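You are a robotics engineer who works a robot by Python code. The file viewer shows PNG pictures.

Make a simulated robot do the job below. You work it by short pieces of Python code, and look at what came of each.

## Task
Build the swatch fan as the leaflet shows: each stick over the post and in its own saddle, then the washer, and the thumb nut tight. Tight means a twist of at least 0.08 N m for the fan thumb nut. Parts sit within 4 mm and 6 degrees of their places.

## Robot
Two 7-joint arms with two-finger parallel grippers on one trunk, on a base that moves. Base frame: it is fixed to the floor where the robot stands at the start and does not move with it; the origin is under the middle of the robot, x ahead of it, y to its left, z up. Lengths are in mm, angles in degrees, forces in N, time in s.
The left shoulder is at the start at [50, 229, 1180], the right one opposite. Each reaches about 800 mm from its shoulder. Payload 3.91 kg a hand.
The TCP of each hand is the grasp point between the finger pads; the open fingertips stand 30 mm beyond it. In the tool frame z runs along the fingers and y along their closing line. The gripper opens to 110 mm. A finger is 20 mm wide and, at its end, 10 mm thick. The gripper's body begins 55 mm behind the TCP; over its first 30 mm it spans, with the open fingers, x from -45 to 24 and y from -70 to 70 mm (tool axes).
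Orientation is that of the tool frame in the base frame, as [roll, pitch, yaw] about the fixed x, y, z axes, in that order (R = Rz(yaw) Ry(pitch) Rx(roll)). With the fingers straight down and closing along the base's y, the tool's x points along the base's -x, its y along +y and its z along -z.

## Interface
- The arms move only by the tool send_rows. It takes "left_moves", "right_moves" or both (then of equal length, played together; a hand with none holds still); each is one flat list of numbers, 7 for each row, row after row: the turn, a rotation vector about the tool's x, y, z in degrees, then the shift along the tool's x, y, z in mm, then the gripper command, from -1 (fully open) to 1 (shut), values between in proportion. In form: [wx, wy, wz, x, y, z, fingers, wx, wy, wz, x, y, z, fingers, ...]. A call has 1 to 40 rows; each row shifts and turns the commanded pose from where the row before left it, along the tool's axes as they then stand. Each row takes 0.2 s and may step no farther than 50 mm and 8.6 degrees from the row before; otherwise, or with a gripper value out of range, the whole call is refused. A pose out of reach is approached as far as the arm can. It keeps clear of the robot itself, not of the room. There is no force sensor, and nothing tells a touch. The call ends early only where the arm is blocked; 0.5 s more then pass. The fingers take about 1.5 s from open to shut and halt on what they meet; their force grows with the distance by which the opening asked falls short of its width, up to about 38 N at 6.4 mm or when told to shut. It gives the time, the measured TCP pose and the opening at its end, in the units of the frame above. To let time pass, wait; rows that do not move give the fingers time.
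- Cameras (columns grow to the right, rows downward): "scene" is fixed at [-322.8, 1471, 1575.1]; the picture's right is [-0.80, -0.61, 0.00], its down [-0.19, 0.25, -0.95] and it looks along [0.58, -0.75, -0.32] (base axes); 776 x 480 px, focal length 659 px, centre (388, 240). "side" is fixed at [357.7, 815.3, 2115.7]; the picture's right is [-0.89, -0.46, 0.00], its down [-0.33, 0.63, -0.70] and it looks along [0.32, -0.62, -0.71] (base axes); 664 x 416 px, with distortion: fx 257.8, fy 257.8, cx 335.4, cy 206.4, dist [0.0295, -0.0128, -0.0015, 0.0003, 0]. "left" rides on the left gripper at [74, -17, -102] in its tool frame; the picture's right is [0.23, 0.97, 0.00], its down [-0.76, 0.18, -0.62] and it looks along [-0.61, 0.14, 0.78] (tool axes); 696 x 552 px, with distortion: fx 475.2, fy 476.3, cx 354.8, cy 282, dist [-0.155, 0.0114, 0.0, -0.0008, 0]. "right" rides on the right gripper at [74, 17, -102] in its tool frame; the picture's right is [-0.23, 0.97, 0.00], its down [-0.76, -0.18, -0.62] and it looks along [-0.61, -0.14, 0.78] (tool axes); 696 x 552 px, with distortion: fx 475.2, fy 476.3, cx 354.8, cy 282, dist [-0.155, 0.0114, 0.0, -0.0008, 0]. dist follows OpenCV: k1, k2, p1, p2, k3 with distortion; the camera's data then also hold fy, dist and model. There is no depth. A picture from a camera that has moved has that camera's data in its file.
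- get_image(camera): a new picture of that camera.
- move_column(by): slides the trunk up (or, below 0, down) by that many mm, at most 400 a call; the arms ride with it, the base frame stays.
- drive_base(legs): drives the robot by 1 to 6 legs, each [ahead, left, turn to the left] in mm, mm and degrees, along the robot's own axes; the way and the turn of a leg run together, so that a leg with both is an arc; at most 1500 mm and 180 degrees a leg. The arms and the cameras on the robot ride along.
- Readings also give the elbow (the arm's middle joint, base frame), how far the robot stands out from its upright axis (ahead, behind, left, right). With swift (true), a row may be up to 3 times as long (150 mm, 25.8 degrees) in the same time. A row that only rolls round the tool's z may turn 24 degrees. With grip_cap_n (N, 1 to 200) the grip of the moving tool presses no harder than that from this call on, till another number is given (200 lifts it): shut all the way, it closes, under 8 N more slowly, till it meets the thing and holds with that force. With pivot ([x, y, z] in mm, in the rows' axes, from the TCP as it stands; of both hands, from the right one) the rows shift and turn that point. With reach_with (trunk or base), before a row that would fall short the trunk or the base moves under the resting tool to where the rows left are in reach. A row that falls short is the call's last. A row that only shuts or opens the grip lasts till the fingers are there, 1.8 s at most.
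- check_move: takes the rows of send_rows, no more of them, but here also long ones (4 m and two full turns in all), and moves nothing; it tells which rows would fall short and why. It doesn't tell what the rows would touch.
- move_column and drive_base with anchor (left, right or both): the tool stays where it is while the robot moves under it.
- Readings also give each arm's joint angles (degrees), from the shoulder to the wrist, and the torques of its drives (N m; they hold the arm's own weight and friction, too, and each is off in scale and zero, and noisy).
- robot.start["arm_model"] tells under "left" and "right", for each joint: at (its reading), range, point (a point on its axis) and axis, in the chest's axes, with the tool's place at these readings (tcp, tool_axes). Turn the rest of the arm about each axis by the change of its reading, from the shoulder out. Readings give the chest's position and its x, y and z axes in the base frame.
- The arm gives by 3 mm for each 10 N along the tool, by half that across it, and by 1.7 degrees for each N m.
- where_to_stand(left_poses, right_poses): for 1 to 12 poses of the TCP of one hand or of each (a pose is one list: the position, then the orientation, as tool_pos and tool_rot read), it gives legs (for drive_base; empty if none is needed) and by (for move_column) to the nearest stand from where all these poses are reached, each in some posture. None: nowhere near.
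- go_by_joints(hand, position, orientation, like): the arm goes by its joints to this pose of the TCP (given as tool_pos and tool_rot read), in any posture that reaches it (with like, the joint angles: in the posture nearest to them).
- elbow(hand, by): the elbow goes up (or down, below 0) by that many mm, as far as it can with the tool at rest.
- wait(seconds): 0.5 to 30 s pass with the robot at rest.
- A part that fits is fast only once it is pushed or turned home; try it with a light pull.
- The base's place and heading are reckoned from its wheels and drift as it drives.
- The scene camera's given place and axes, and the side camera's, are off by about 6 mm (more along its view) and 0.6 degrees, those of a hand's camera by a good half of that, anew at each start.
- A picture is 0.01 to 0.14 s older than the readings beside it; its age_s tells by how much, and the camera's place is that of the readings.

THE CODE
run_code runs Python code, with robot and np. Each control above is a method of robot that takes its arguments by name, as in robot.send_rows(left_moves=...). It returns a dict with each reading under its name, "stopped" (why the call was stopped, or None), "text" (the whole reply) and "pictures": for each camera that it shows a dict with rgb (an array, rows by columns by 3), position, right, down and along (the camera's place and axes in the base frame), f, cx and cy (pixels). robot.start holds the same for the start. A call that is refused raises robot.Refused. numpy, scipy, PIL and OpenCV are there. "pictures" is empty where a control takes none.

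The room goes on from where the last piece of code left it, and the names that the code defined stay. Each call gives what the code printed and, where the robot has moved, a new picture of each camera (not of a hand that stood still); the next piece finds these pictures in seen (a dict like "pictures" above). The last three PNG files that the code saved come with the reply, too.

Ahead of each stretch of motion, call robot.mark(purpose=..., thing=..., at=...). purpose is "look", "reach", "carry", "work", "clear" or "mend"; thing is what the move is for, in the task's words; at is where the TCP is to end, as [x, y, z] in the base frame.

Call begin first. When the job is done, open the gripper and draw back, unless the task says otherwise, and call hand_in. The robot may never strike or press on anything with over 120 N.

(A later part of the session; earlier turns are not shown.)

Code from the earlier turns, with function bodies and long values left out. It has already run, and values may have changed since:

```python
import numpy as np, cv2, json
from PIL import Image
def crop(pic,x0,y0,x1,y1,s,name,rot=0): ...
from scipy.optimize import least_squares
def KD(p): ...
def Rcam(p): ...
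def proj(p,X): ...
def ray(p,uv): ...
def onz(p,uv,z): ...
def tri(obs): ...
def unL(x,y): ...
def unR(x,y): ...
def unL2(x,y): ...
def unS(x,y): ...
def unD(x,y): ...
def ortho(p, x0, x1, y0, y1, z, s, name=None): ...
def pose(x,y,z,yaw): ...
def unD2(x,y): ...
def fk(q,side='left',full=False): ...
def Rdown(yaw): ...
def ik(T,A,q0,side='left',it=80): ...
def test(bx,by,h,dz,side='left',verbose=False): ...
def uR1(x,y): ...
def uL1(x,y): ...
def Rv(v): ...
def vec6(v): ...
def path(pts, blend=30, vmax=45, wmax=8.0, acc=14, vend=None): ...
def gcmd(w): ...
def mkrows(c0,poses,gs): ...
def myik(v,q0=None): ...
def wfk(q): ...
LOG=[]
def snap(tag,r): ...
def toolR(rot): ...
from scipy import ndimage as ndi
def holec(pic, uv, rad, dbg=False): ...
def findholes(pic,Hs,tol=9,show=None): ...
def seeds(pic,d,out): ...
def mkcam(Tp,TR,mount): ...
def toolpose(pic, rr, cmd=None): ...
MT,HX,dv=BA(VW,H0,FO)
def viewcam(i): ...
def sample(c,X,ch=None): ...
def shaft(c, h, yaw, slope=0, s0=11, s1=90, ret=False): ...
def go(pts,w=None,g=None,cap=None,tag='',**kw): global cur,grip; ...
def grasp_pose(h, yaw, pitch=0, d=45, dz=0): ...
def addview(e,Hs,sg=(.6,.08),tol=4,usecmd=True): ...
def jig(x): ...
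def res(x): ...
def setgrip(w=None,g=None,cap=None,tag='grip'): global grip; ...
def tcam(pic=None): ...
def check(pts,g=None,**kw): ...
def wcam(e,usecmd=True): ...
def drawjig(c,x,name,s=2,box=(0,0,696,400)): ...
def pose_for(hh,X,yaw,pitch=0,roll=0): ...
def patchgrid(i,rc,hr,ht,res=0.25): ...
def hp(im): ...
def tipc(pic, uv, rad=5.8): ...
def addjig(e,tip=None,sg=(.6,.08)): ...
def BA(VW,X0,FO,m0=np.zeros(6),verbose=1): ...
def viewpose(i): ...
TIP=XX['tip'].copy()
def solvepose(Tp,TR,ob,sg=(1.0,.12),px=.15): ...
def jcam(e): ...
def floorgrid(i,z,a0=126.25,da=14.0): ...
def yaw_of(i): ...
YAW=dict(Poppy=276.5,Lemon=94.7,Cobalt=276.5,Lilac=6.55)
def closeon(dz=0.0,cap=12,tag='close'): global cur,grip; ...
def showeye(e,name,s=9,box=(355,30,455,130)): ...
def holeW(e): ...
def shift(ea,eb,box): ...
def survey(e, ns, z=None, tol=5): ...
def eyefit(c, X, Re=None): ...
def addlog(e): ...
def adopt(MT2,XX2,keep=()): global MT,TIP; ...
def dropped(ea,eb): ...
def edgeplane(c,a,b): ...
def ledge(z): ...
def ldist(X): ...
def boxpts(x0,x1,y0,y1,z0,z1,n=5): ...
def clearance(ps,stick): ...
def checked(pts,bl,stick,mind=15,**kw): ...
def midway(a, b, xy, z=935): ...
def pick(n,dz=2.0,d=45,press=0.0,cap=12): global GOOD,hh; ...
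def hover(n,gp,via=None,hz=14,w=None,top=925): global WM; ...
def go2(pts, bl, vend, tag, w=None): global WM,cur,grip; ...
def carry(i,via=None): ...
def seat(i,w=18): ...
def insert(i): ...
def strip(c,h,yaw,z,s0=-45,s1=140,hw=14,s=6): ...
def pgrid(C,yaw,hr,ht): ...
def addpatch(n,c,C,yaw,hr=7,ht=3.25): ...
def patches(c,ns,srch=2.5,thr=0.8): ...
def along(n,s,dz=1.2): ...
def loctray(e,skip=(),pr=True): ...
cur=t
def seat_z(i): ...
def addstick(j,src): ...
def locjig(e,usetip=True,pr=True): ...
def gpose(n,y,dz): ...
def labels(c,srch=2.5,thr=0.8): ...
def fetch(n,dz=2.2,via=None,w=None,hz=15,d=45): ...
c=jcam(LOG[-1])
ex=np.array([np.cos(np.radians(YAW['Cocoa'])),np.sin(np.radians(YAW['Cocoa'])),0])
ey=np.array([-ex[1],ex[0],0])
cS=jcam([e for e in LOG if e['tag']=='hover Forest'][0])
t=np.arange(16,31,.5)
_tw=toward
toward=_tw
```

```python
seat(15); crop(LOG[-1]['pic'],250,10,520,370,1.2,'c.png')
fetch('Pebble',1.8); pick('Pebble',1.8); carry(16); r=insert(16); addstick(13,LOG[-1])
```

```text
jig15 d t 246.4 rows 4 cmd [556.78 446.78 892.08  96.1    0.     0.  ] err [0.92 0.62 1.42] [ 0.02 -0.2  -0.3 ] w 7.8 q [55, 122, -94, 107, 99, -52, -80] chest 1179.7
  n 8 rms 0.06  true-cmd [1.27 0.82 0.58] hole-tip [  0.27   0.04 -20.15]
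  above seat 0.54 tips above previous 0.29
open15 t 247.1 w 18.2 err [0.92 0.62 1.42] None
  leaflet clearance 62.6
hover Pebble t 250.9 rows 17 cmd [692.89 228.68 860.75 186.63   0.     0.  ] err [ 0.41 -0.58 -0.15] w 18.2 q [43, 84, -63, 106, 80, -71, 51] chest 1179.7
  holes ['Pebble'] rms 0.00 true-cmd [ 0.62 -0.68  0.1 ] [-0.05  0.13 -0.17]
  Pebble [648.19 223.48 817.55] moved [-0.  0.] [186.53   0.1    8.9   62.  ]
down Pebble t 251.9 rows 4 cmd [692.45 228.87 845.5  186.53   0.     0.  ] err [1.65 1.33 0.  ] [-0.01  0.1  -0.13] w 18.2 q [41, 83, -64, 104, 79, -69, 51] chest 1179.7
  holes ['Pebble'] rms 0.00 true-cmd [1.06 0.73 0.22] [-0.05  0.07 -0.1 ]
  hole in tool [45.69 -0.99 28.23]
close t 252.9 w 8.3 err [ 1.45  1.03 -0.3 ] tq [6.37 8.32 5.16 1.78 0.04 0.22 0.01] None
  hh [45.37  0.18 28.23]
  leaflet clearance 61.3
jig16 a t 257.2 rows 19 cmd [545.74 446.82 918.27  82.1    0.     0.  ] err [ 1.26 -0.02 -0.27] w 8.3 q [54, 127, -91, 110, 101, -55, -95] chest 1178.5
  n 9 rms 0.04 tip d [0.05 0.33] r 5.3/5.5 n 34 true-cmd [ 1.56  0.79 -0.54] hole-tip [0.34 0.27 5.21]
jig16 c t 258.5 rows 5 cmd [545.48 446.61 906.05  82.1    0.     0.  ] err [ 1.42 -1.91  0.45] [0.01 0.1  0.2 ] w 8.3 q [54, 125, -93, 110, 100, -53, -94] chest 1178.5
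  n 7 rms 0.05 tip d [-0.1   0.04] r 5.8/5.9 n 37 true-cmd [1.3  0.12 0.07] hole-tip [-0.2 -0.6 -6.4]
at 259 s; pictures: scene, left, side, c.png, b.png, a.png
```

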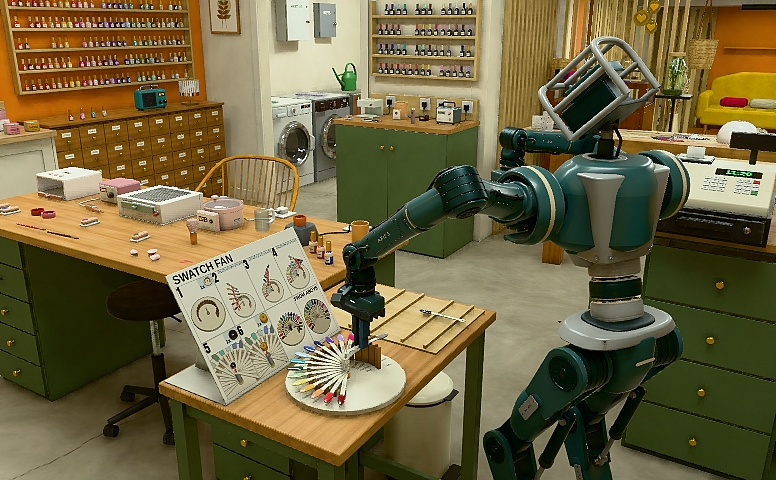

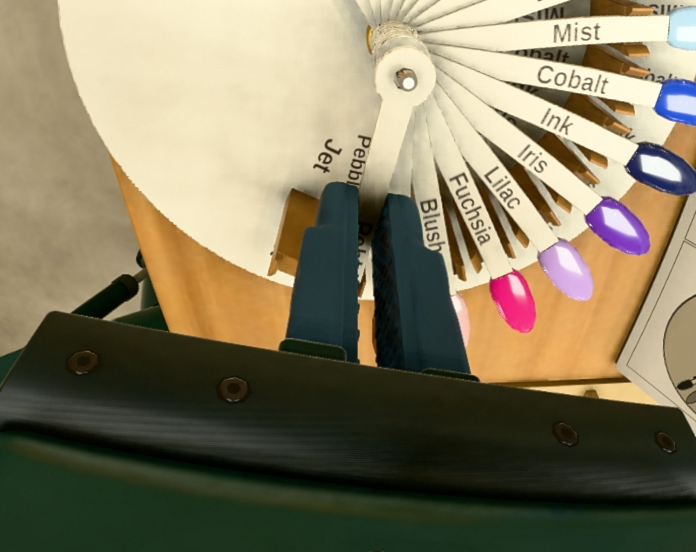

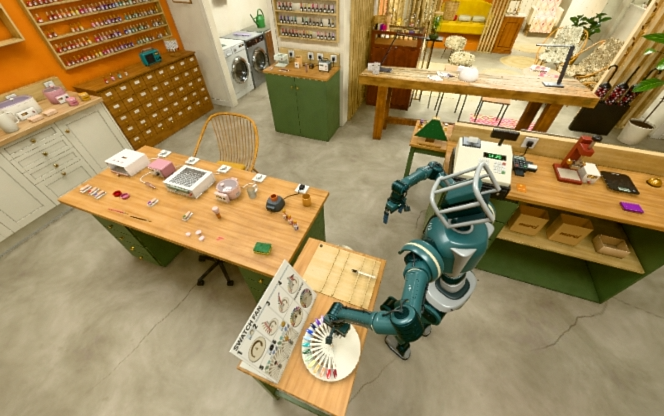

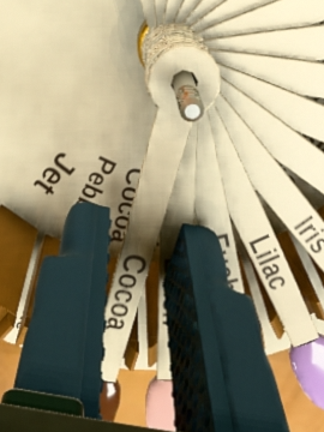

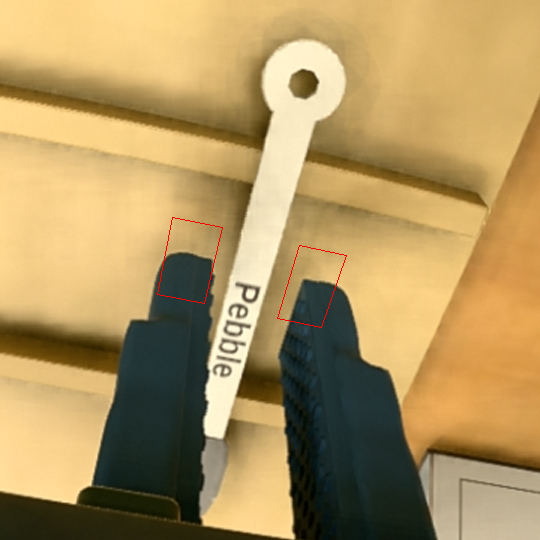

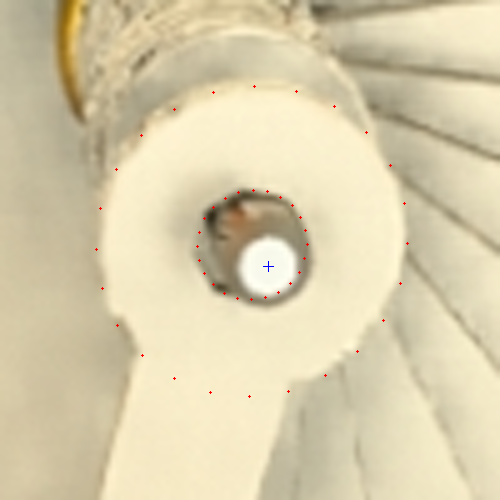

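```python
HX['Jet']=np.array([502.5,78.0,817.4]); YAW['Jet']=186.5
survey([e for e in LOG if e['tag']=='hover Ink'][0],['Jet'],tol=6); survey([e for e in LOG if e['tag']=='hover Blush'][0],['Jet'],tol=6)
seat(16); crop(LOG[-1]['pic'],250,10,520,370,1.2,'c.png')
fetch('Jet',1.8); pick('Jet',1.8); carry(17); r=insert(17); addstick(14,LOG[-1])
```

```text
Jet [503.22  78.35 817.4 ] moved [0.72 0.35] [186.53  -0.1    8.94  69.  ]
  Jet [502.61  77.96 817.4 ] moved [-0.61 -0.39] [186.47   0.13   9.19  69.  ]
jig16 d t 259.4 rows 3 cmd [545.6  446.97 895.03  82.1    0.     0.  ] err [ 0.8  -0.77  0.57] [0.11 0.09 0.1 ] w 8.3 q [54, 124, -94, 109, 100, -52, -94] chest 1178.5
  n 6 rms 0.04  true-cmd [1.11 0.32 0.76] hole-tip [ -0.22  -0.02 -16.69]
  above seat 1.59 tips above previous 1.02
open16 t 260.0 w 17.9 err [ 0.7  -0.67  0.47] None
  leaflet clearance 165.3
hover Jet t 264.0 rows 18 cmd [547.32  83.03 860.6  186.47   0.     0.  ] err [-1.12 -0.53 -1.  ] w 17.9 q [45, 72, -72, 136, 62, -83, 93] chest 1174.9
  holes [] rms 0.00 true-cmd [-0.35  0.34 -0.34] [ 0.14 -0.09 -0.23]
  Jet [503.33  77.64 817.4 ] moved [ 0.72 -0.32] [186.65   0.08   8.88  53.  ]
down Jet t 265.1 rows 4 cmd [547.97  82.71 845.35 186.65   0.     0.  ] err [ 2.33 -0.71 -0.75] [ 0.32 -0.16 -0.05] w 17.9 q [43, 70, -73, 134, 60, -81, 93] chest 1174.9
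  holes ['Jet'] rms 0.00 true-cmd [ 0.84 -0.6  -0.99] [ 0.2  -0.09 -0.07]
  hole in tool [45.74  0.68 26.87]
close t 266.1 w 8.0 err [ 2.53 -0.71 -0.55] tq [6.04 5.12 3.93 3.63 0.06 0.26 0.02] None
  hh [45.9  -0.23 26.87]
  leaflet clearance 175.2
jig17 a t 270.7 rows 21 cmd [535.25 449.06 916.9   68.1    0.     0.  ] err [ 0.65 -1.16  0.3 ] w 8.0 q [52, 128, -91, 112, 102, -53, -110] chest 1174.9
  n 5 rms 0.03 tip d [-0.13  0.04] r 5.4/5.5 n 20 true-cmd [ 1.27 -0.01  0.5 ] hole-tip [ 0.18 -0.47  6.37]
Traceback (most recent call last):
  File "code82", line 5, in <module>
    fetch('Jet',1.8); pick('Jet',1.8); carry(17); r=insert(17); addstick(14,LOG[-1])
                                                    ~~~~~~^^^^
  File "code58", line 15, in insert
    if e>4 or (len(LOG[-1]['ob'])<6 and 'tip' not in LOG[-1]['ob']): raise RuntimeError('check alignment')
                                                                     ^^^^^^^^^^^^^^^^^^^^^^^^^^^^^^^^^^^^^
RuntimeError: check alignment
at 271 s; pictures: scene, left, side, c.png, b.png, a.png
```

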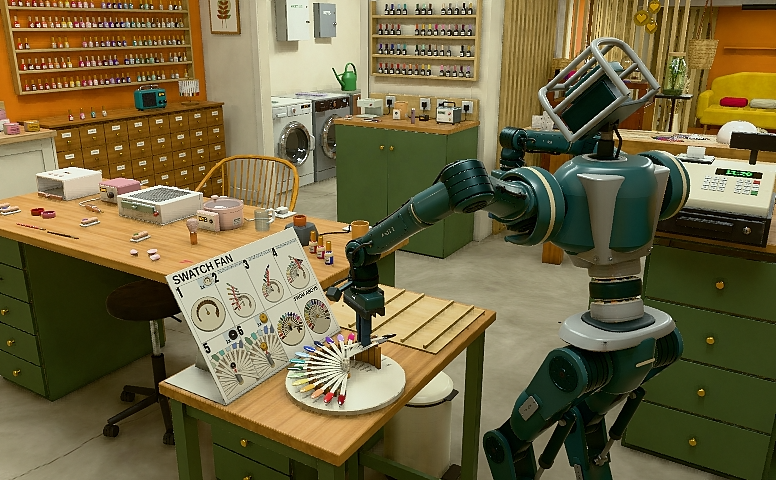

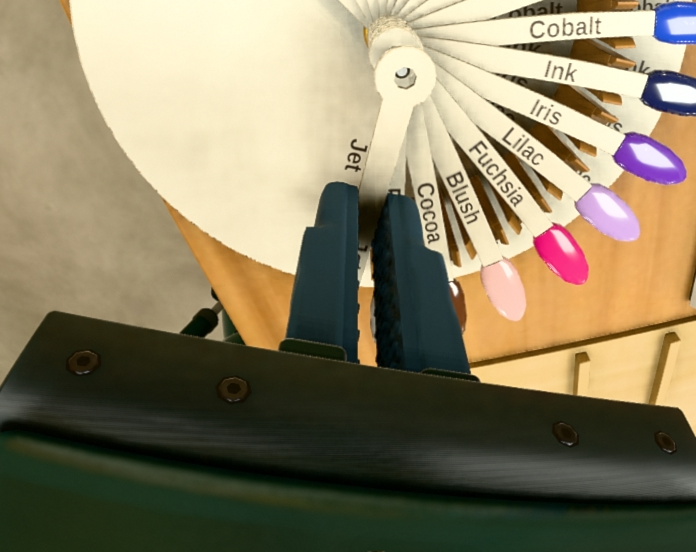

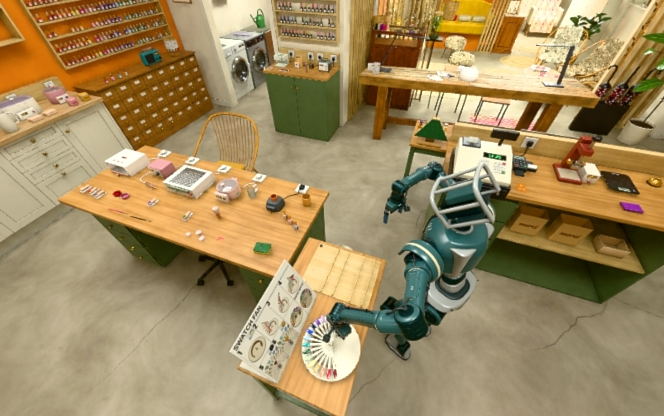

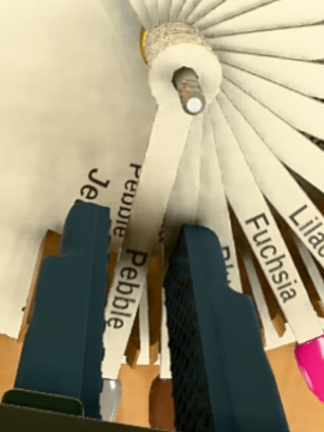

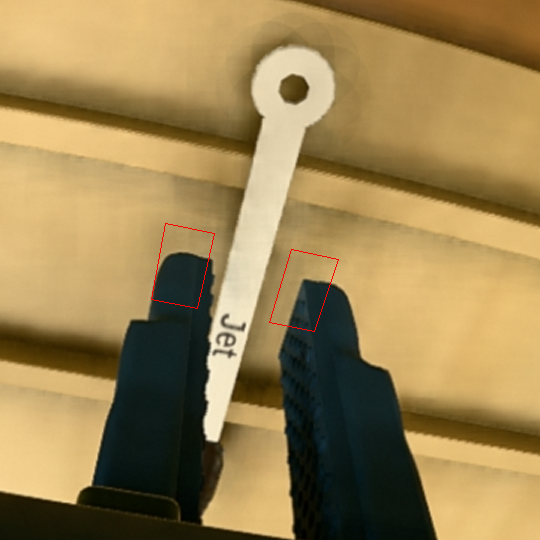

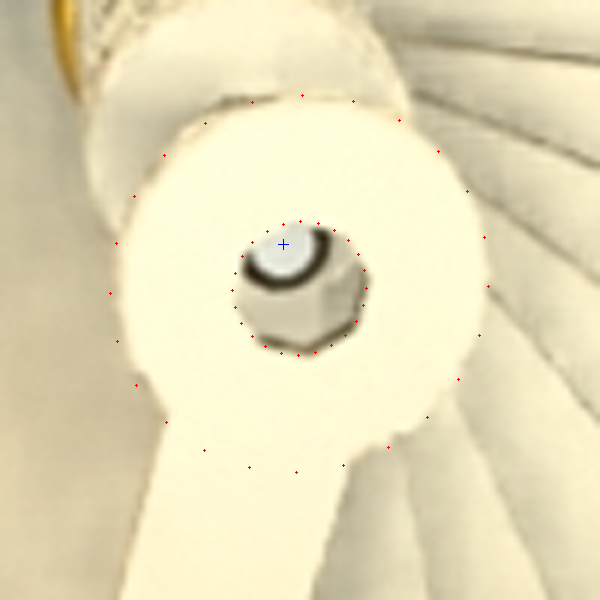

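```python
addstick(14,LOG[-1]); locjig(LOG[-1])
r=insert(17); addstick(14,LOG[-1])
```

```text
n 6 rms 0.03 tip d [-0.09  0.1 ] r 5.4/5.5 n 20 true-cmd [ 1.28 -0.03  0.47] hole-tip [ 0.19 -0.48  6.35]
jig17 c t 272.4 rows 6 cmd [535.1  449.42 903.56  68.1    0.     0.  ] err [0.9  0.28 0.34] [ 0.19 -0.07 -0.  ] w 8.0 q [52, 127, -93, 111, 101, -51, -110] chest 1174.9
  n 8 rms 0.02 tip d [-0.05 -0.06] r 5.8/6.0 n 37 true-cmd [ 0.89  0.85 -0.  ] hole-tip [-0.33  0.74 -7.49]
at 272 s; pictures: scene, left, side, a.png
```

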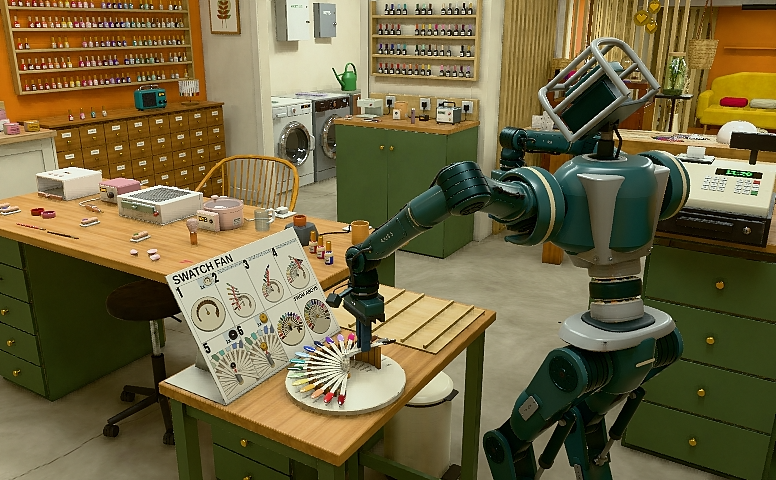

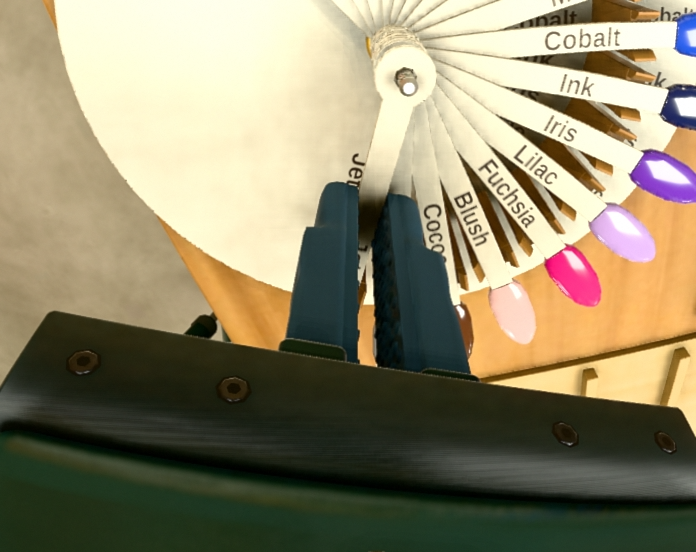

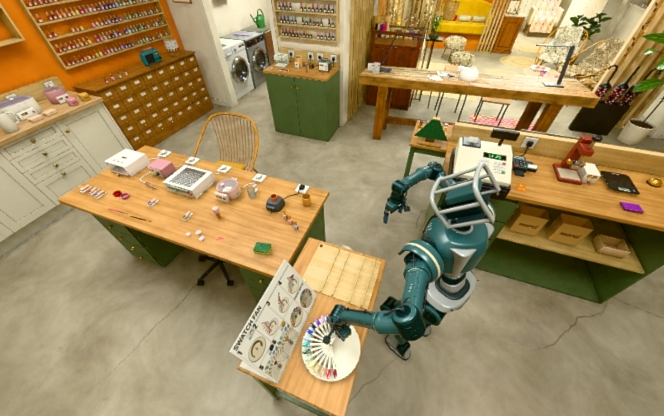

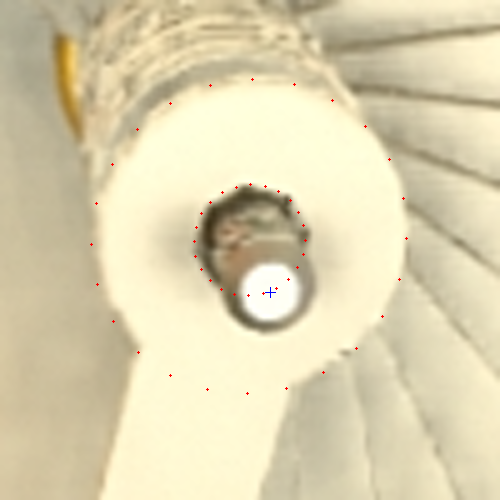

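```python
seat(17)
def circfit(c,X,R,ch=2,sign=1,span=2.5,angs=None):
    # circle of radius about R on the plane z=X[2]; sign +1: brighter outside
    X=np.array(X,float); a=np.radians(np.arange(0,360,5) if angs is None else angs)
    for it in range(2):
        rr=np.arange(R-span,R+span,.04)
        pr=sample(c,X+np.stack([np.cos(a)[:,None]*rr,np.sin(a)[:,None]*rr,0*a[:,None]*rr],-1),ch)
        d=np.clip(sign*np.gradient(ndi.gaussian_filter1d(pr,3,axis=1),axis=1),0,None); w=d.max(1); dd=np.clip(d-.6*w[:,None],0,None); k=(dd*rr).sum(1)/np.maximum(dd.sum(1),1e-9); ok=w>0.35*np.percentile(w,75)
        pts=np.c_[np.cos(a)*k,np.sin(a)*k][ok]
        s=least_squares(lambda x:np.hypot(*(pts-x[:2]).T)-x[2],[0,0,R],loss='cauchy',f_scale=.12); X[:2]+=s.x[:2]; R=s.x[2]
    return X,round(R,2),int((abs(s.fun)<.25).sum())
for i in (4,5): print(circfit(viewcam(i),onz(viewcam(i),{4:(362,56),5:(358,74)}[i],810.2)[0],10.2,0))
WS=circfit(viewcam(5),onz(viewcam(5),(358,74),810.2)[0],10.2,0)[0]
gp=pose_for(np.array([3,0,26.0]),WS,190)
r=hover('washer',gp,via=(700,250),hz=15,w=34)
crop(LOG[-1]['pic'],260,100,500,340,3,'b.png')
```

```text
jig17 d t 273.0 rows 2 cmd [535.3  448.98 897.35  68.1    0.     0.  ] err [ 1.    1.02 -0.75] [ 0.19 -0.07 -0.  ] w 8.0 q [52, 126, -94, 110, 101, -50, -110] chest 1174.8
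  n 6 rms 0.03  true-cmd [0.94 1.13 0.45] hole-tip [ -0.1    0.59 -13.22]
  above seat 2.66 tips above previous 0.73
open17 t 273.6 w 18.1 err [-0.    0.32 -0.95] None
(array([870.74,  20.29, 810.2 ]), np.float64(9.91), 51)
(array([870.71,  20.17, 810.2 ]), np.float64(9.99), 48)
  leaflet clearance 75.0
hover washer t 278.2 rows 21 cmd [873.67  20.7  851.2  190.     0.     0.  ] err [-0.37 -0.5  -1.3 ] w 34.1 q [65, 28, -58, 44, 62, -87, 43] chest 1177.4
at 278 s; pictures: scene, left, side, a.png, b.png
```

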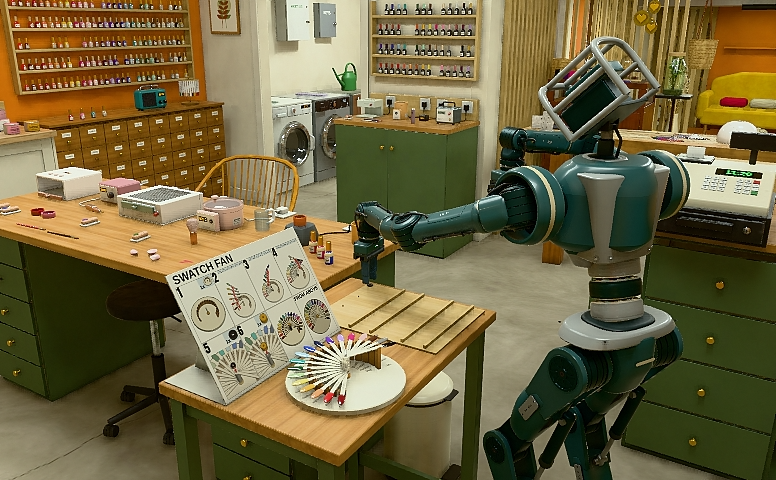

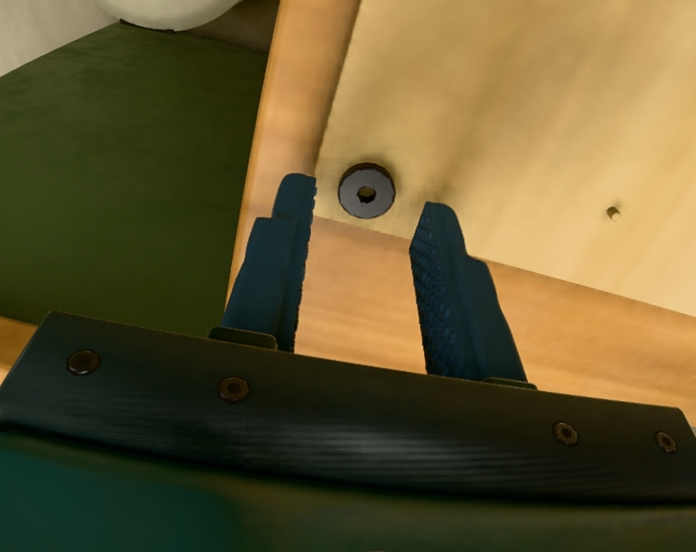

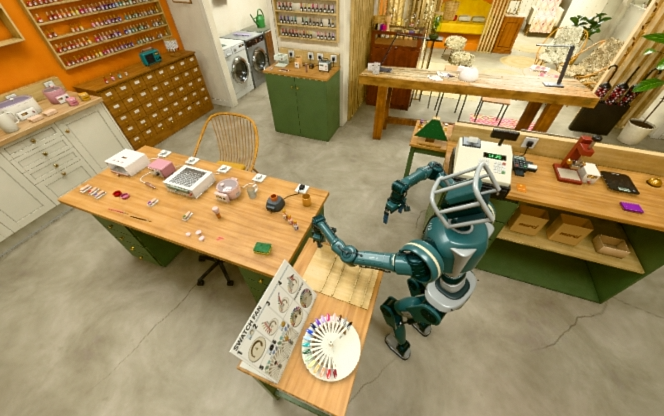

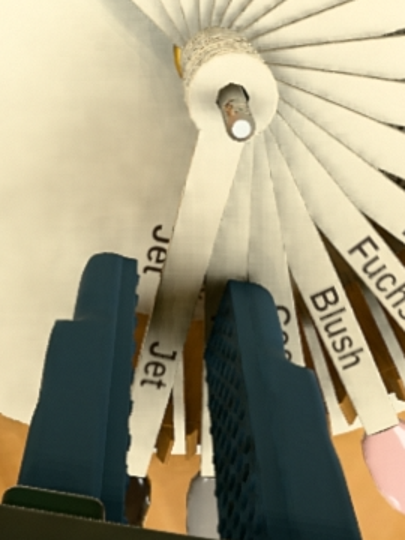

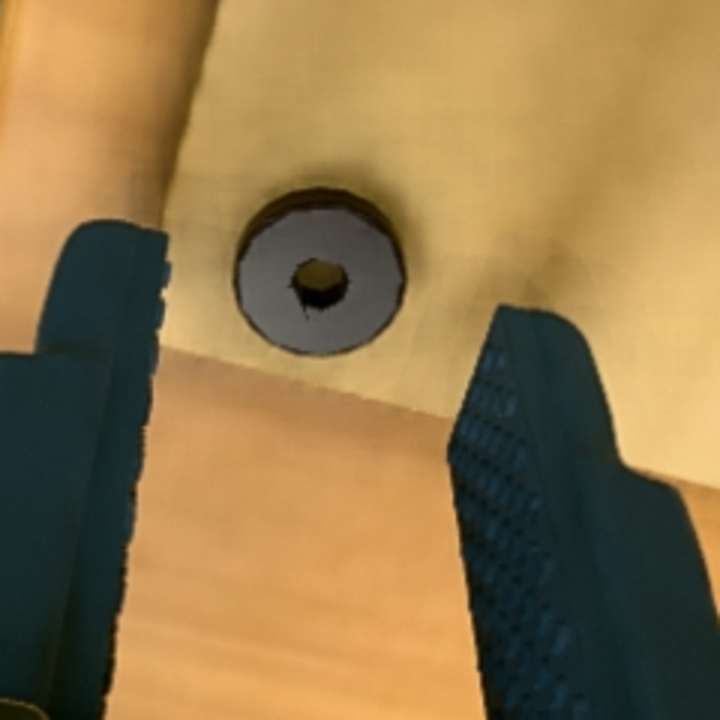

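```python
c,Tp,TR=wcam(LOG[-1]); W2=circfit(c,onz(c,(367,193),810.2)[0],9.3,2,-1,1.5); print(W2,WS,TR.T@(W2[0]-Tp),Tp-cur[:3])
gp=pose_for(np.array([3,0,26.0]),W2[0],190); t=gp.copy(); t[:3]-=(Tp-cur[:3])*[.4,.4,0]+[0,0,.7]
r=go([t+[0,0,7,0,0,0],t],tag='down washer',vmax=7,acc=5,vend=2.5,blend=4)
c=tcam(LOG[-1]['pic']); W3=circfit(c,[3,0,26.0],9.3,2,-1,1.5); print(W3,LOG[-2]['tq'],LOG[-1]['tq'])
assert abs(W3[0][1])<2.5 and abs(W3[0][0]-3)<2.5
r=closeon(0,12)
c=tcam(LOG[-1]['pic']); print(circfit(c,[W3[0][0],0,26.0],9.3,2,-1,1.5))
crop(LOG[-1]['pic'],310,150,440,280,5,'a.png')
```

```text
(array([871.31,  20.85, 810.2 ]), np.float64(9.08), 68) [870.71  20.17 810.2 ] [ 2.49  0.01 40.05] [ 0.22  0.53 -0.96]
down washer t 279.2 rows 4 cmd [874.18  21.16 835.5  190.     0.     0.  ] err [0.12 1.04 0.7 ] [-0.03  0.2  -0.1 ] w 34.1 q [64, 27, -58, 41, 61, -85, 42] chest 1177.4
(array([ 2.94, -0.89, 26.  ]), np.float64(9.13), 67) [15.35  3.03  3.19  3.92  0.    0.31  0.1 ] [15.24  2.88  2.91  4.02  0.02  0.27  0.11]
close t 280.8 w 19.0 err [0.12 1.14 0.7 ] tq [15.51  2.69  3.02  3.73  0.06  0.23  0.02] None
(array([ 3.05, -0.11, 26.  ]), np.float64(9.14), 59)
at 281 s; pictures: scene, left, side, a.png
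```

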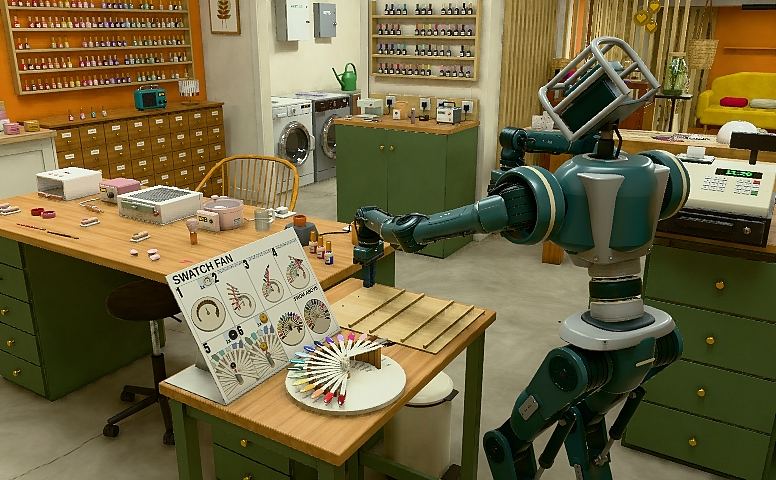

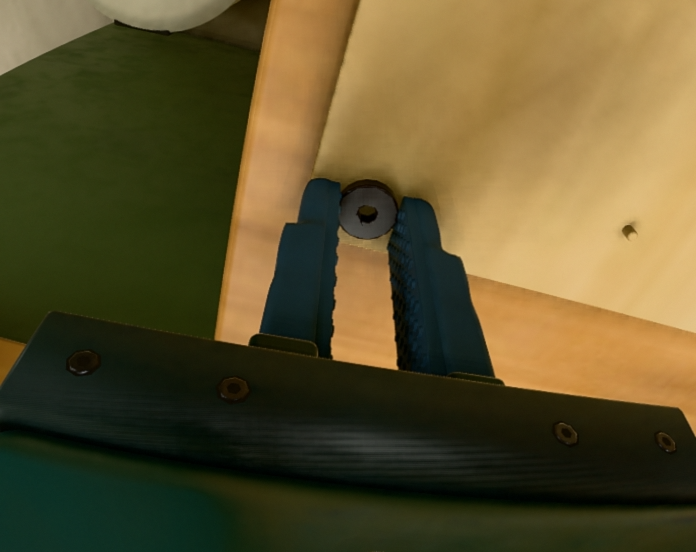

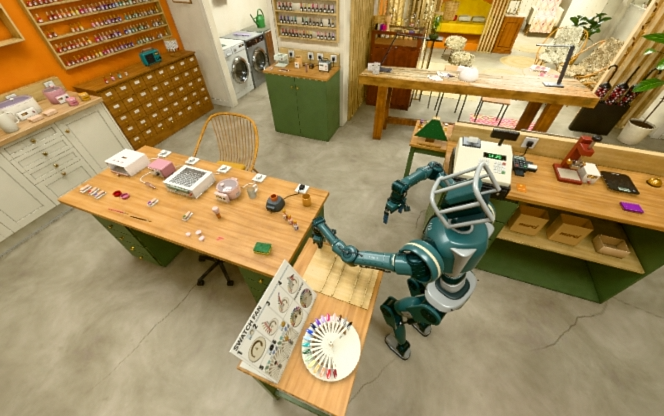

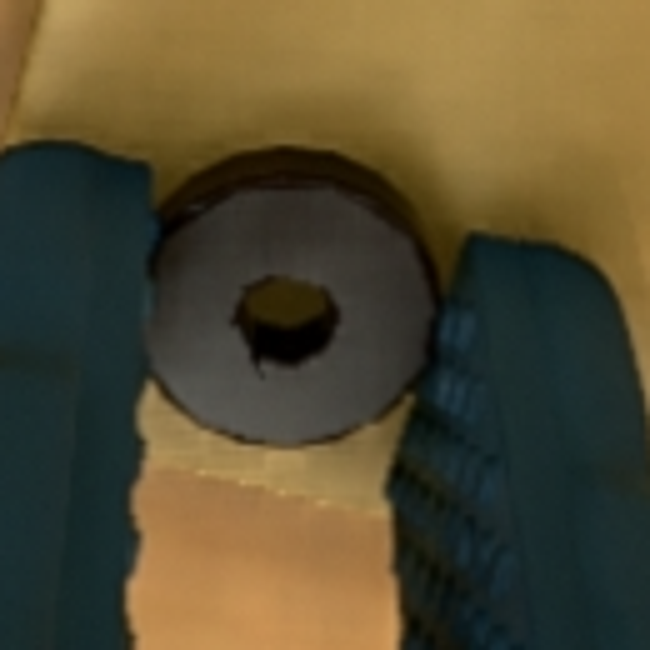

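```python
hh=np.array([2.8,-0.05,31.4]); BIAS=np.array([0.1,-0.1,-0.2])
hv=pose_for(hh,TIP+[0,0,4.5]-BIAS,205); up=cur.copy(); up[2]=925; top=hv+[0,0,22,0,0,0]
pts=[up,midway(up,top,np.array([690,270])),top,hv]; bl=[45,150,30]
checked(pts,bl,False,vend=6); robot.mark(purpose='carry',thing='washer',at=pose_for(hh,[TIP[0],TIP[1],868.5],205)[:3].tolist())
r=go2(pts,bl,6,'wash a'); locjig(LOG[-1],usetip=False); print(list(LOG[-1]['ob']))
c=tcam(LOG[-1]['pic']); print(circfit(c,[3.05,0,26.0],9.15,2,-1,1.2))
def shownut(e,name,rings,box=(310,140,440,280),s=5):
    x0,y0,x1,y1=box; im=cv2.resize(e['pic']['rgb'][y0:y1,x0:x1],None,fx=s,fy=s,interpolation=cv2.INTER_CUBIC); im=(255*(im/255.)**.7).astype(np.uint8)
    a=np.radians(np.arange(0,360,15))
    for C,rad in rings:
        for uv in proj(tcam(),np.array(C)+np.c_[rad*np.cos(a),rad*np.sin(a),0*a]): cv2.circle(im,tuple(int(round(v)) for v in (uv+.5-[x0,y0])*s-.5),1,(255,0,0),-1)
    if 'P' in e:
        uv=proj(jcam(e),TIP)[0]; cv2.drawMarker(im,tuple(int(round(v)) for v in (uv+.5-[x0,y0])*s-.5),(0,0,255),cv2.MARKER_CROSS,11,1)
    Image.fromarray(im).save(name)
shownut(LOG[-1],'a.png',[(hh-[0,0,5],3.2),(hh,3.2),(hh,10)])
```

```text
leaflet clearance 72.4
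wash a t 285.1 rows 20 cmd [555.67 493.56 920.33 205.     0.     0.  ] err [ 1.03 -0.16  0.97] w 19.0 q [46, 124, -89, 100, 111, -52, 16] chest 1181.8
  n 9 rms 0.08  true-cmd [0.27 0.02 1.14] hole-tip [0.14 0.39 5.84]
['o13_1', 's2', 's3', 's6', 's10', 's11', 's12', 's13', 's14']
(array([ 3.45, -0.29, 26.  ]), np.float64(9.13), 47)
at 285 s; pictures: scene, left, side, a.png
```

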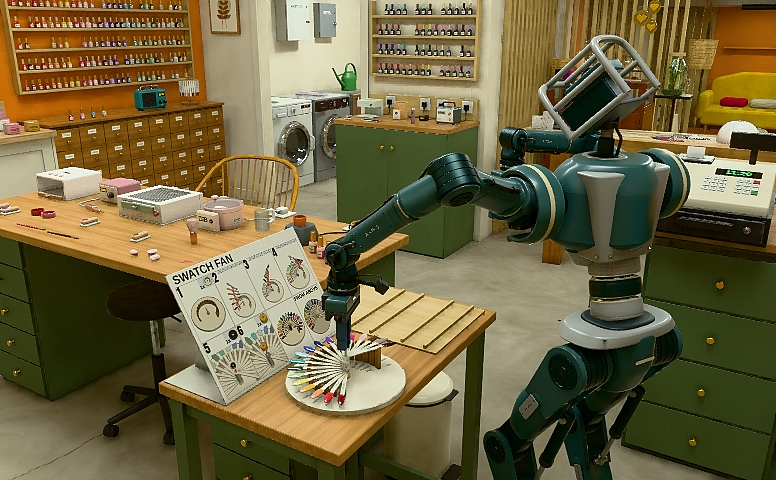

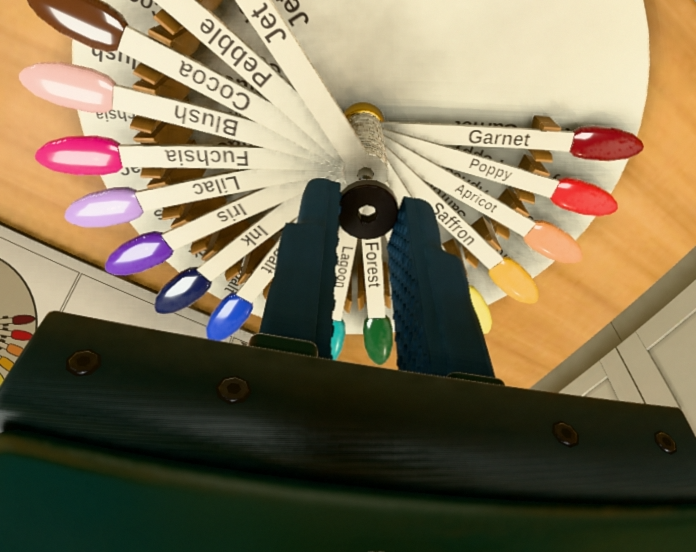

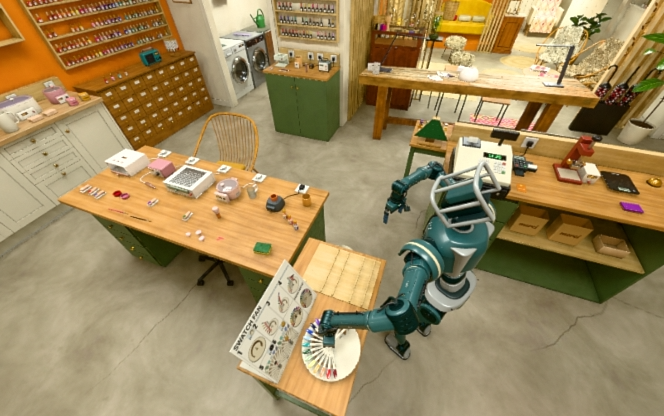

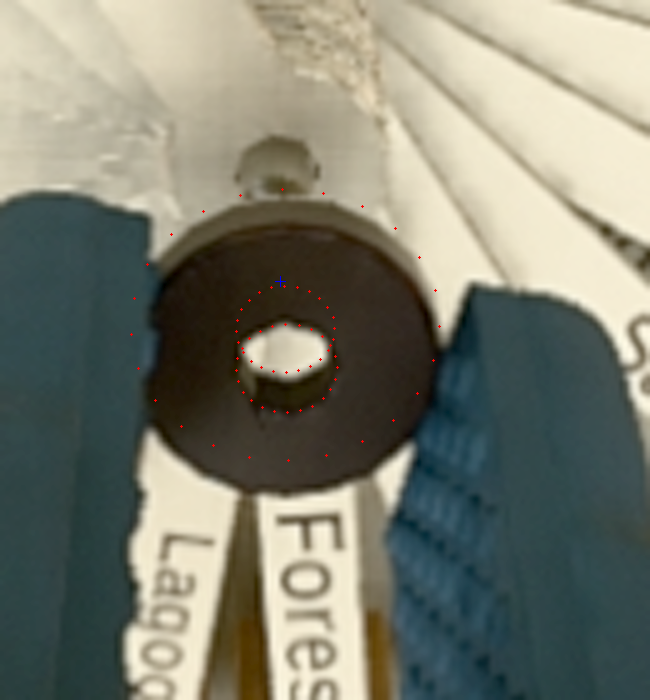

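```python
d=TIP+[0,0,-8]-holeW(LOG[-1]); d[:2]*=.75
r=go([cur+np.r_[d[:2],-2.5,0,0,0],cur+np.r_[d,0,0,0]],tag='wash c',vmax=3,acc=1.5,vend=3,blend=1); locjig(LOG[-1],usetip=False); print(LOG[-2]['tq'],LOG[-1]['tq'])
shownut(LOG[-1],'a.png',[(hh-[0,0,5],3.2),(hh,10)],s=4)
```

```text
wash c t 286.7 rows 6 cmd [555.56 493.27 906.5  205.     0.     0.  ] err [1.24 0.93 0.3 ] [-0.01 -0.22 -0.1 ] w 18.8 q [46, 123, -91, 99, 111, -49, 16] chest 1181.8
  n 9 rms 0.07  true-cmd [0.47 0.3  0.54] hole-tip [ 0.42  0.17 -8.61]
[-0.99  9.54  4.   -1.13 -0.12  0.29  0.11] [-0.2   9.17  3.92 -1.3   0.03  0.27 -0.02]
at 287 s; pictures: scene, left, side, a.png
```

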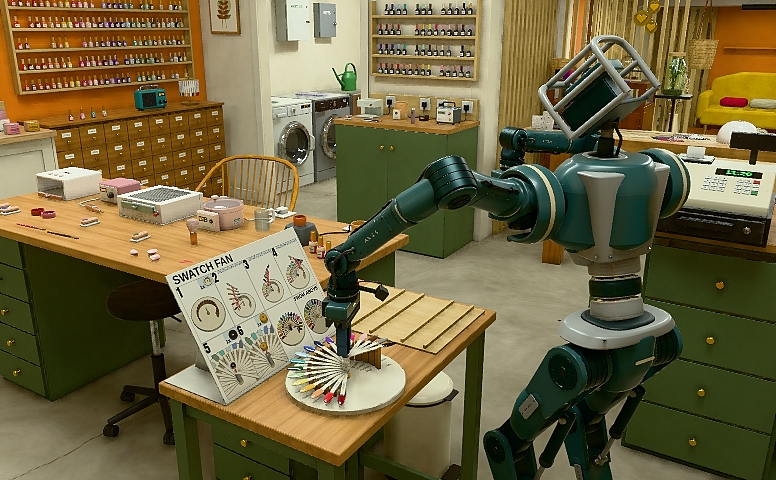

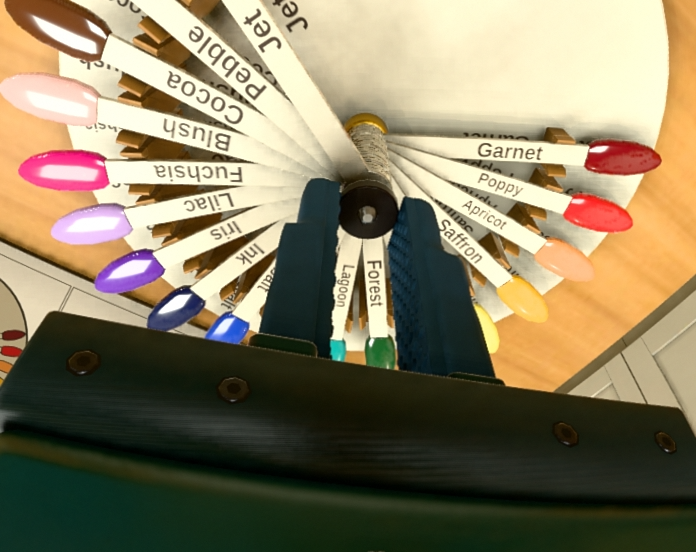

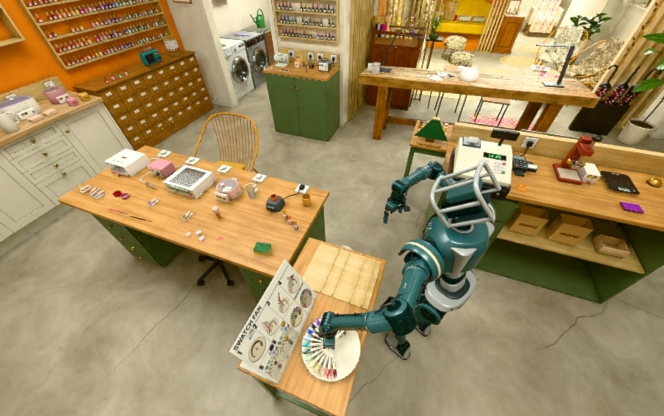

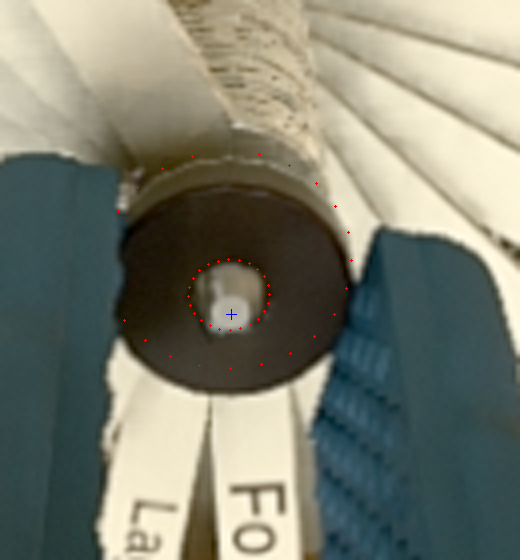

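```python
d=np.r_[TIP[:2],868.9]-holeW(LOG[-1]); d[:2]*=.5
r=go([cur+np.r_[d,0,0,0]],tag='wash d',vmax=3,acc=2,vend=2); locjig(LOG[-1],usetip=False); print(LOG[-1]['tq'])
robot.mark(purpose='clear',thing='washer',at=[cur[0],cur[1],945.])
setgrip(w=38,tag='open washer'); locjig(LOG[-1]); crop(LOG[-1]['pic'],290,110,450,280,4,'a.png')
c1=viewcam(1);c2=viewcam(2)
N0,rs=tri([(c1,uL1(168,157)),(c2,(520-127/4-.5,280-379/4-.5))]); print(N0,rs)
eL=[e for e in LOG if e['tag']=='hover Lemon'][0]
ims=[ortho(c,N0[0]-25,N0[0]+25,N0[1]-25,N0[1]+25,N0[2],8) for c in (c1,c2,jcam(eL))]; Image.fromarray(np.hstack(ims)).save('b.png')
for c in (c1,c2): print(circfit(c,N0,11.5,2,-1,2))
```

```text
wash d t 287.6 rows 3 cmd [555.35 493.18 899.78 205.     0.     0.  ] err [1.15 0.02 0.82] [-0.01 -0.22 -0.1 ] w 18.8 q [46, 122, -92, 99, 111, -48, 16] chest 1181.8
  n 9 rms 0.08  true-cmd [0.59 0.01 0.2 ] hole-tip [  0.33  -0.23 -15.67]
[-0.8   9.07  4.07 -1.44 -0.02  0.29  0.08]
open washer t 288.4 w 38.1 err [1.15 0.02 0.82] None
  n 9 rms 0.09 tip d [-0.27  0.03] r 4.8/5.1 n 18 true-cmd [ 0.69 -0.09  0.16] hole-tip [  0.4  -0.3 -15.7]
[839.19 272.9  818.11] [array([0.02, 0.06]), array([-0.05, -0.06])]
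(array([838.56, 272.95, 818.11]), np.float64(11.47), 56)
(array([838.71, 272.82, 818.11]), np.float64(11.49), 62)
at 288 s; pictures: scene, left, side, a.png, b.png
```

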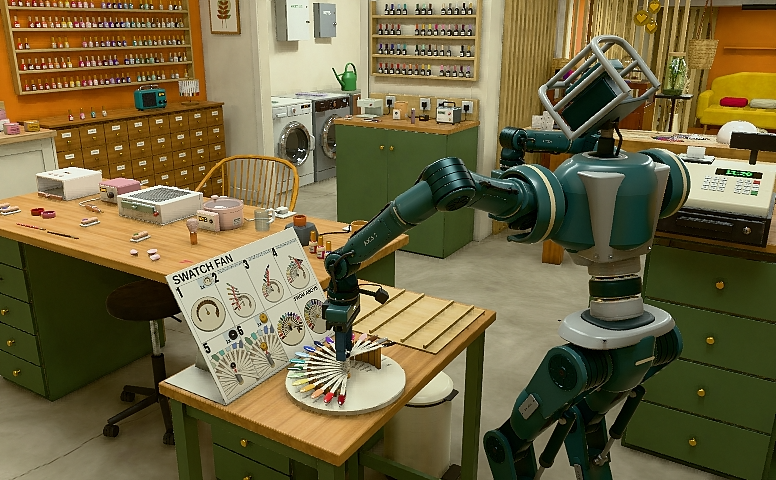

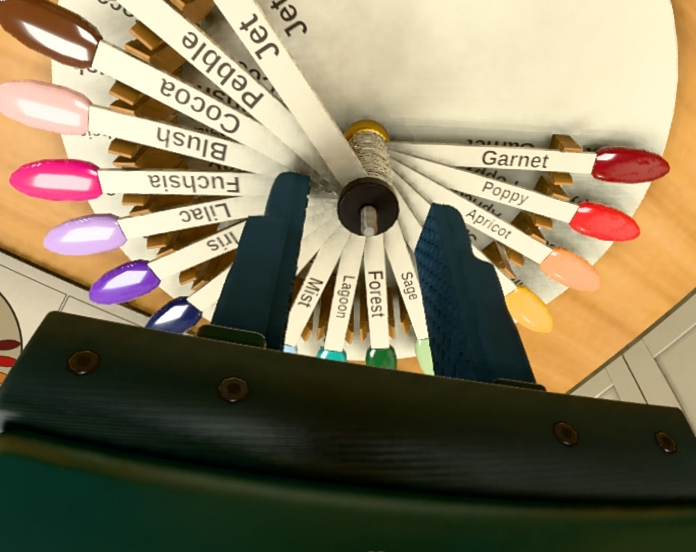

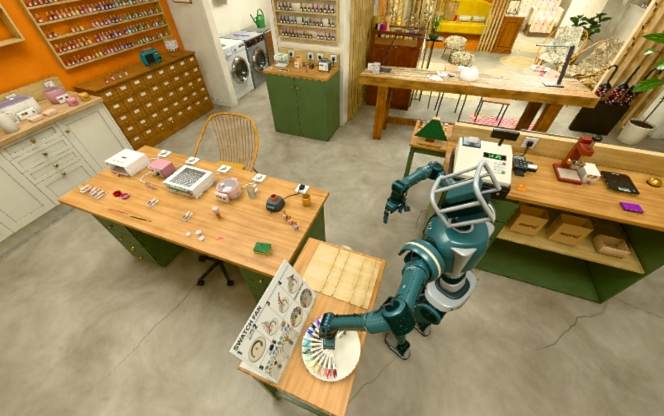

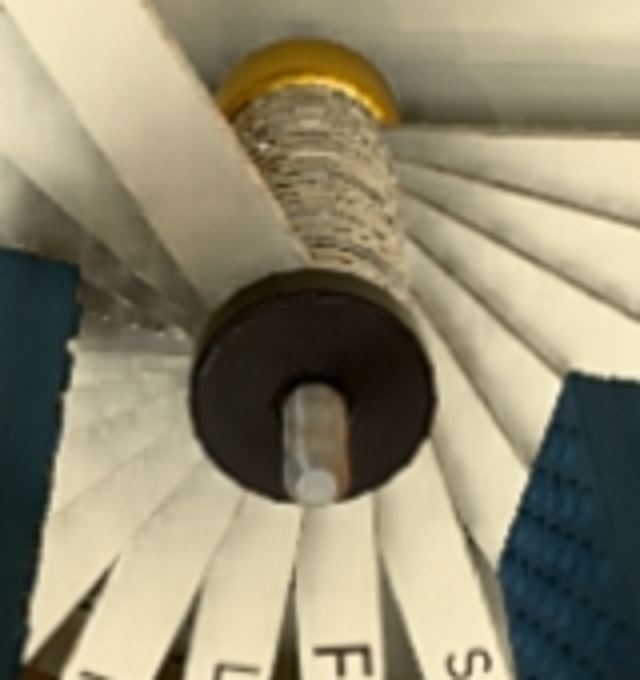

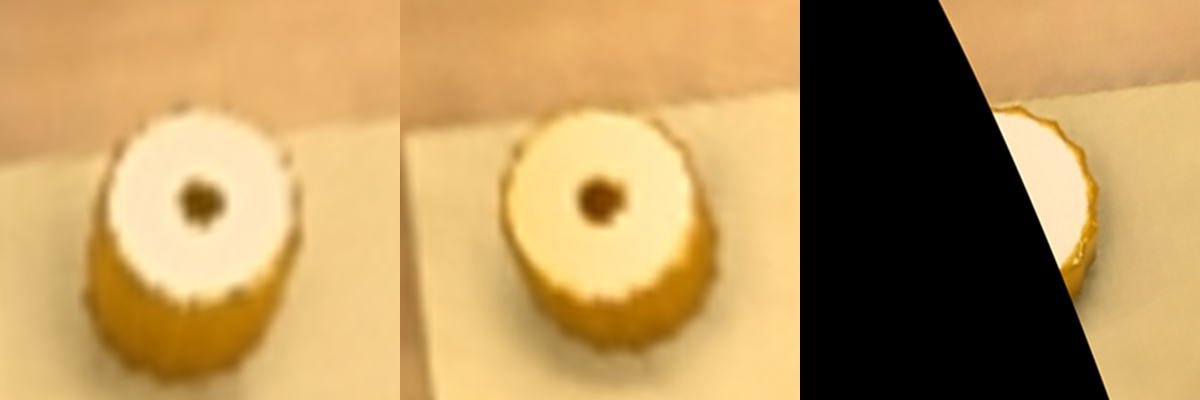

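```python
BODY=np.r_[boxpts(-45,24,-70,70,-85,-55,8),boxpts(-48,48,-48,48,-140,-85,7),boxpts(-60,60,-60,60,-240,-140,8),boxpts(55,100,-42,5,-135,-85),boxpts(-10,10,-35,35,-55,30,3)]
NUT=np.array([838.7,272.9,811.6])
for pt in (0,10,15,18,22):
    gp=pose_for(np.array([0,0,27.8]),NUT,276.8,pt); print(pt,clearance([gp],False),myik(gp)[0].round())
gp=pose_for(np.array([0,0,27.8]),NUT,276.8,16); ax=-Rv(gp)[:,2]
def off(v,d): v=v.copy(); v[:3]+=d; return v
up=cur+[0,0,940-cur[2],0,0,0]; top=off(gp,ax*85+[0,-10,0]); mid=midway(up,top,np.array([680,275])); mid[4]=10
pts=[up,mid,top,off(gp,ax*22)]; bl=[30,150,40]
checked(pts,bl,False,vend=7)
```

```text
0 0.1 [ 59.  63. -71.  59.  83. -76. 114.]
10 13.8 [ 62.  60. -75.  60.  74. -80. 121.]
15 23.9 [ 63.  58. -77.  60.  70. -83. 123.]
18 28.4 [ 64.  57. -78.  60.  68. -84. 125.]
22 34.5 [ 65.  55. -79.  59.  65. -86. 126.]
  leaflet clearance 29.7
at 288 s; pictures: scene, side
```

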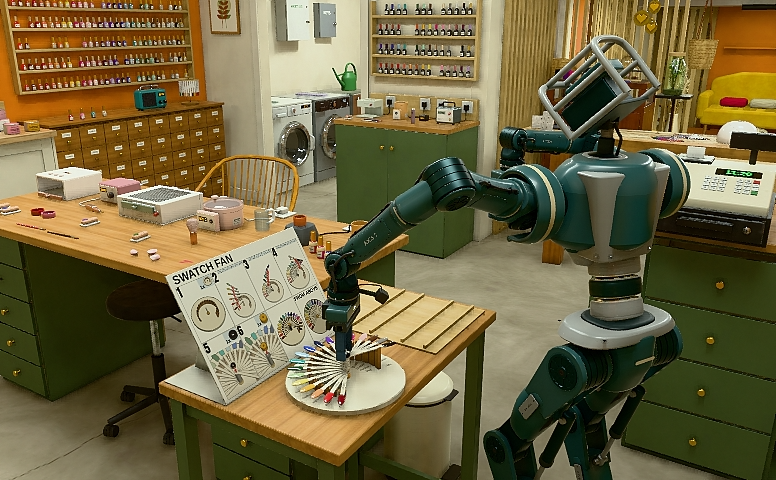

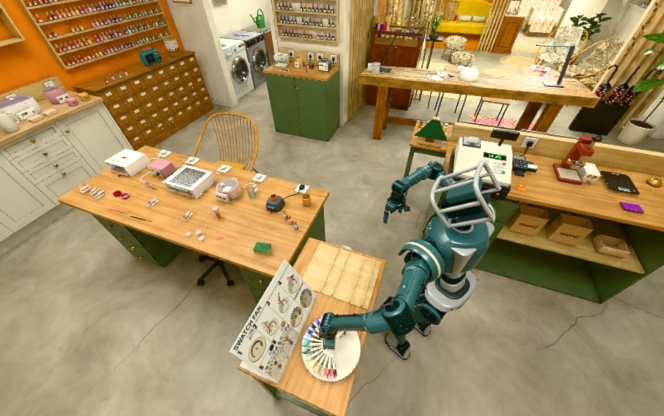

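```python
PT_N=14.0
gp=pose_for(np.array([0,0,27.6]),NUT,276.8,PT_N); ax=-Rv(gp)[:,2]
top=off(gp,ax*85+[0,-10,0]); mid=midway(up,top,np.array([680,275])); mid[4]=9
pts=[up,mid,top,off(gp,ax*22)]
checked(pts,bl,False,vend=7); robot.mark(purpose='reach',thing='thumb nut',at=gp[:3].tolist())
r=go2(pts,bl,7,'hover nut')
c,Tp,TR=wcam(LOG[-1]); print(circfit(c,[838.7,272.9,818.1],11.5,2,-1,2),Tp-cur[:3])
crop(LOG[-1]['pic'],270,110,480,300,3.5,'a.png')
```

```text
leaflet clearance 25.8
hover nut t 291.9 rows 15 cmd [840.12 260.99 859.73 276.8   14.     0.  ] err [ 0.58 -0.09  0.27] w 38.1 q [48, 54, -43, 62, 52, -95, 118] chest 1182.0
(array([839.71, 274.08, 818.1 ]), np.float64(12.39), 21) [0.56 0.63 0.06]
at 292 s; pictures: scene, left, side, a.png
```

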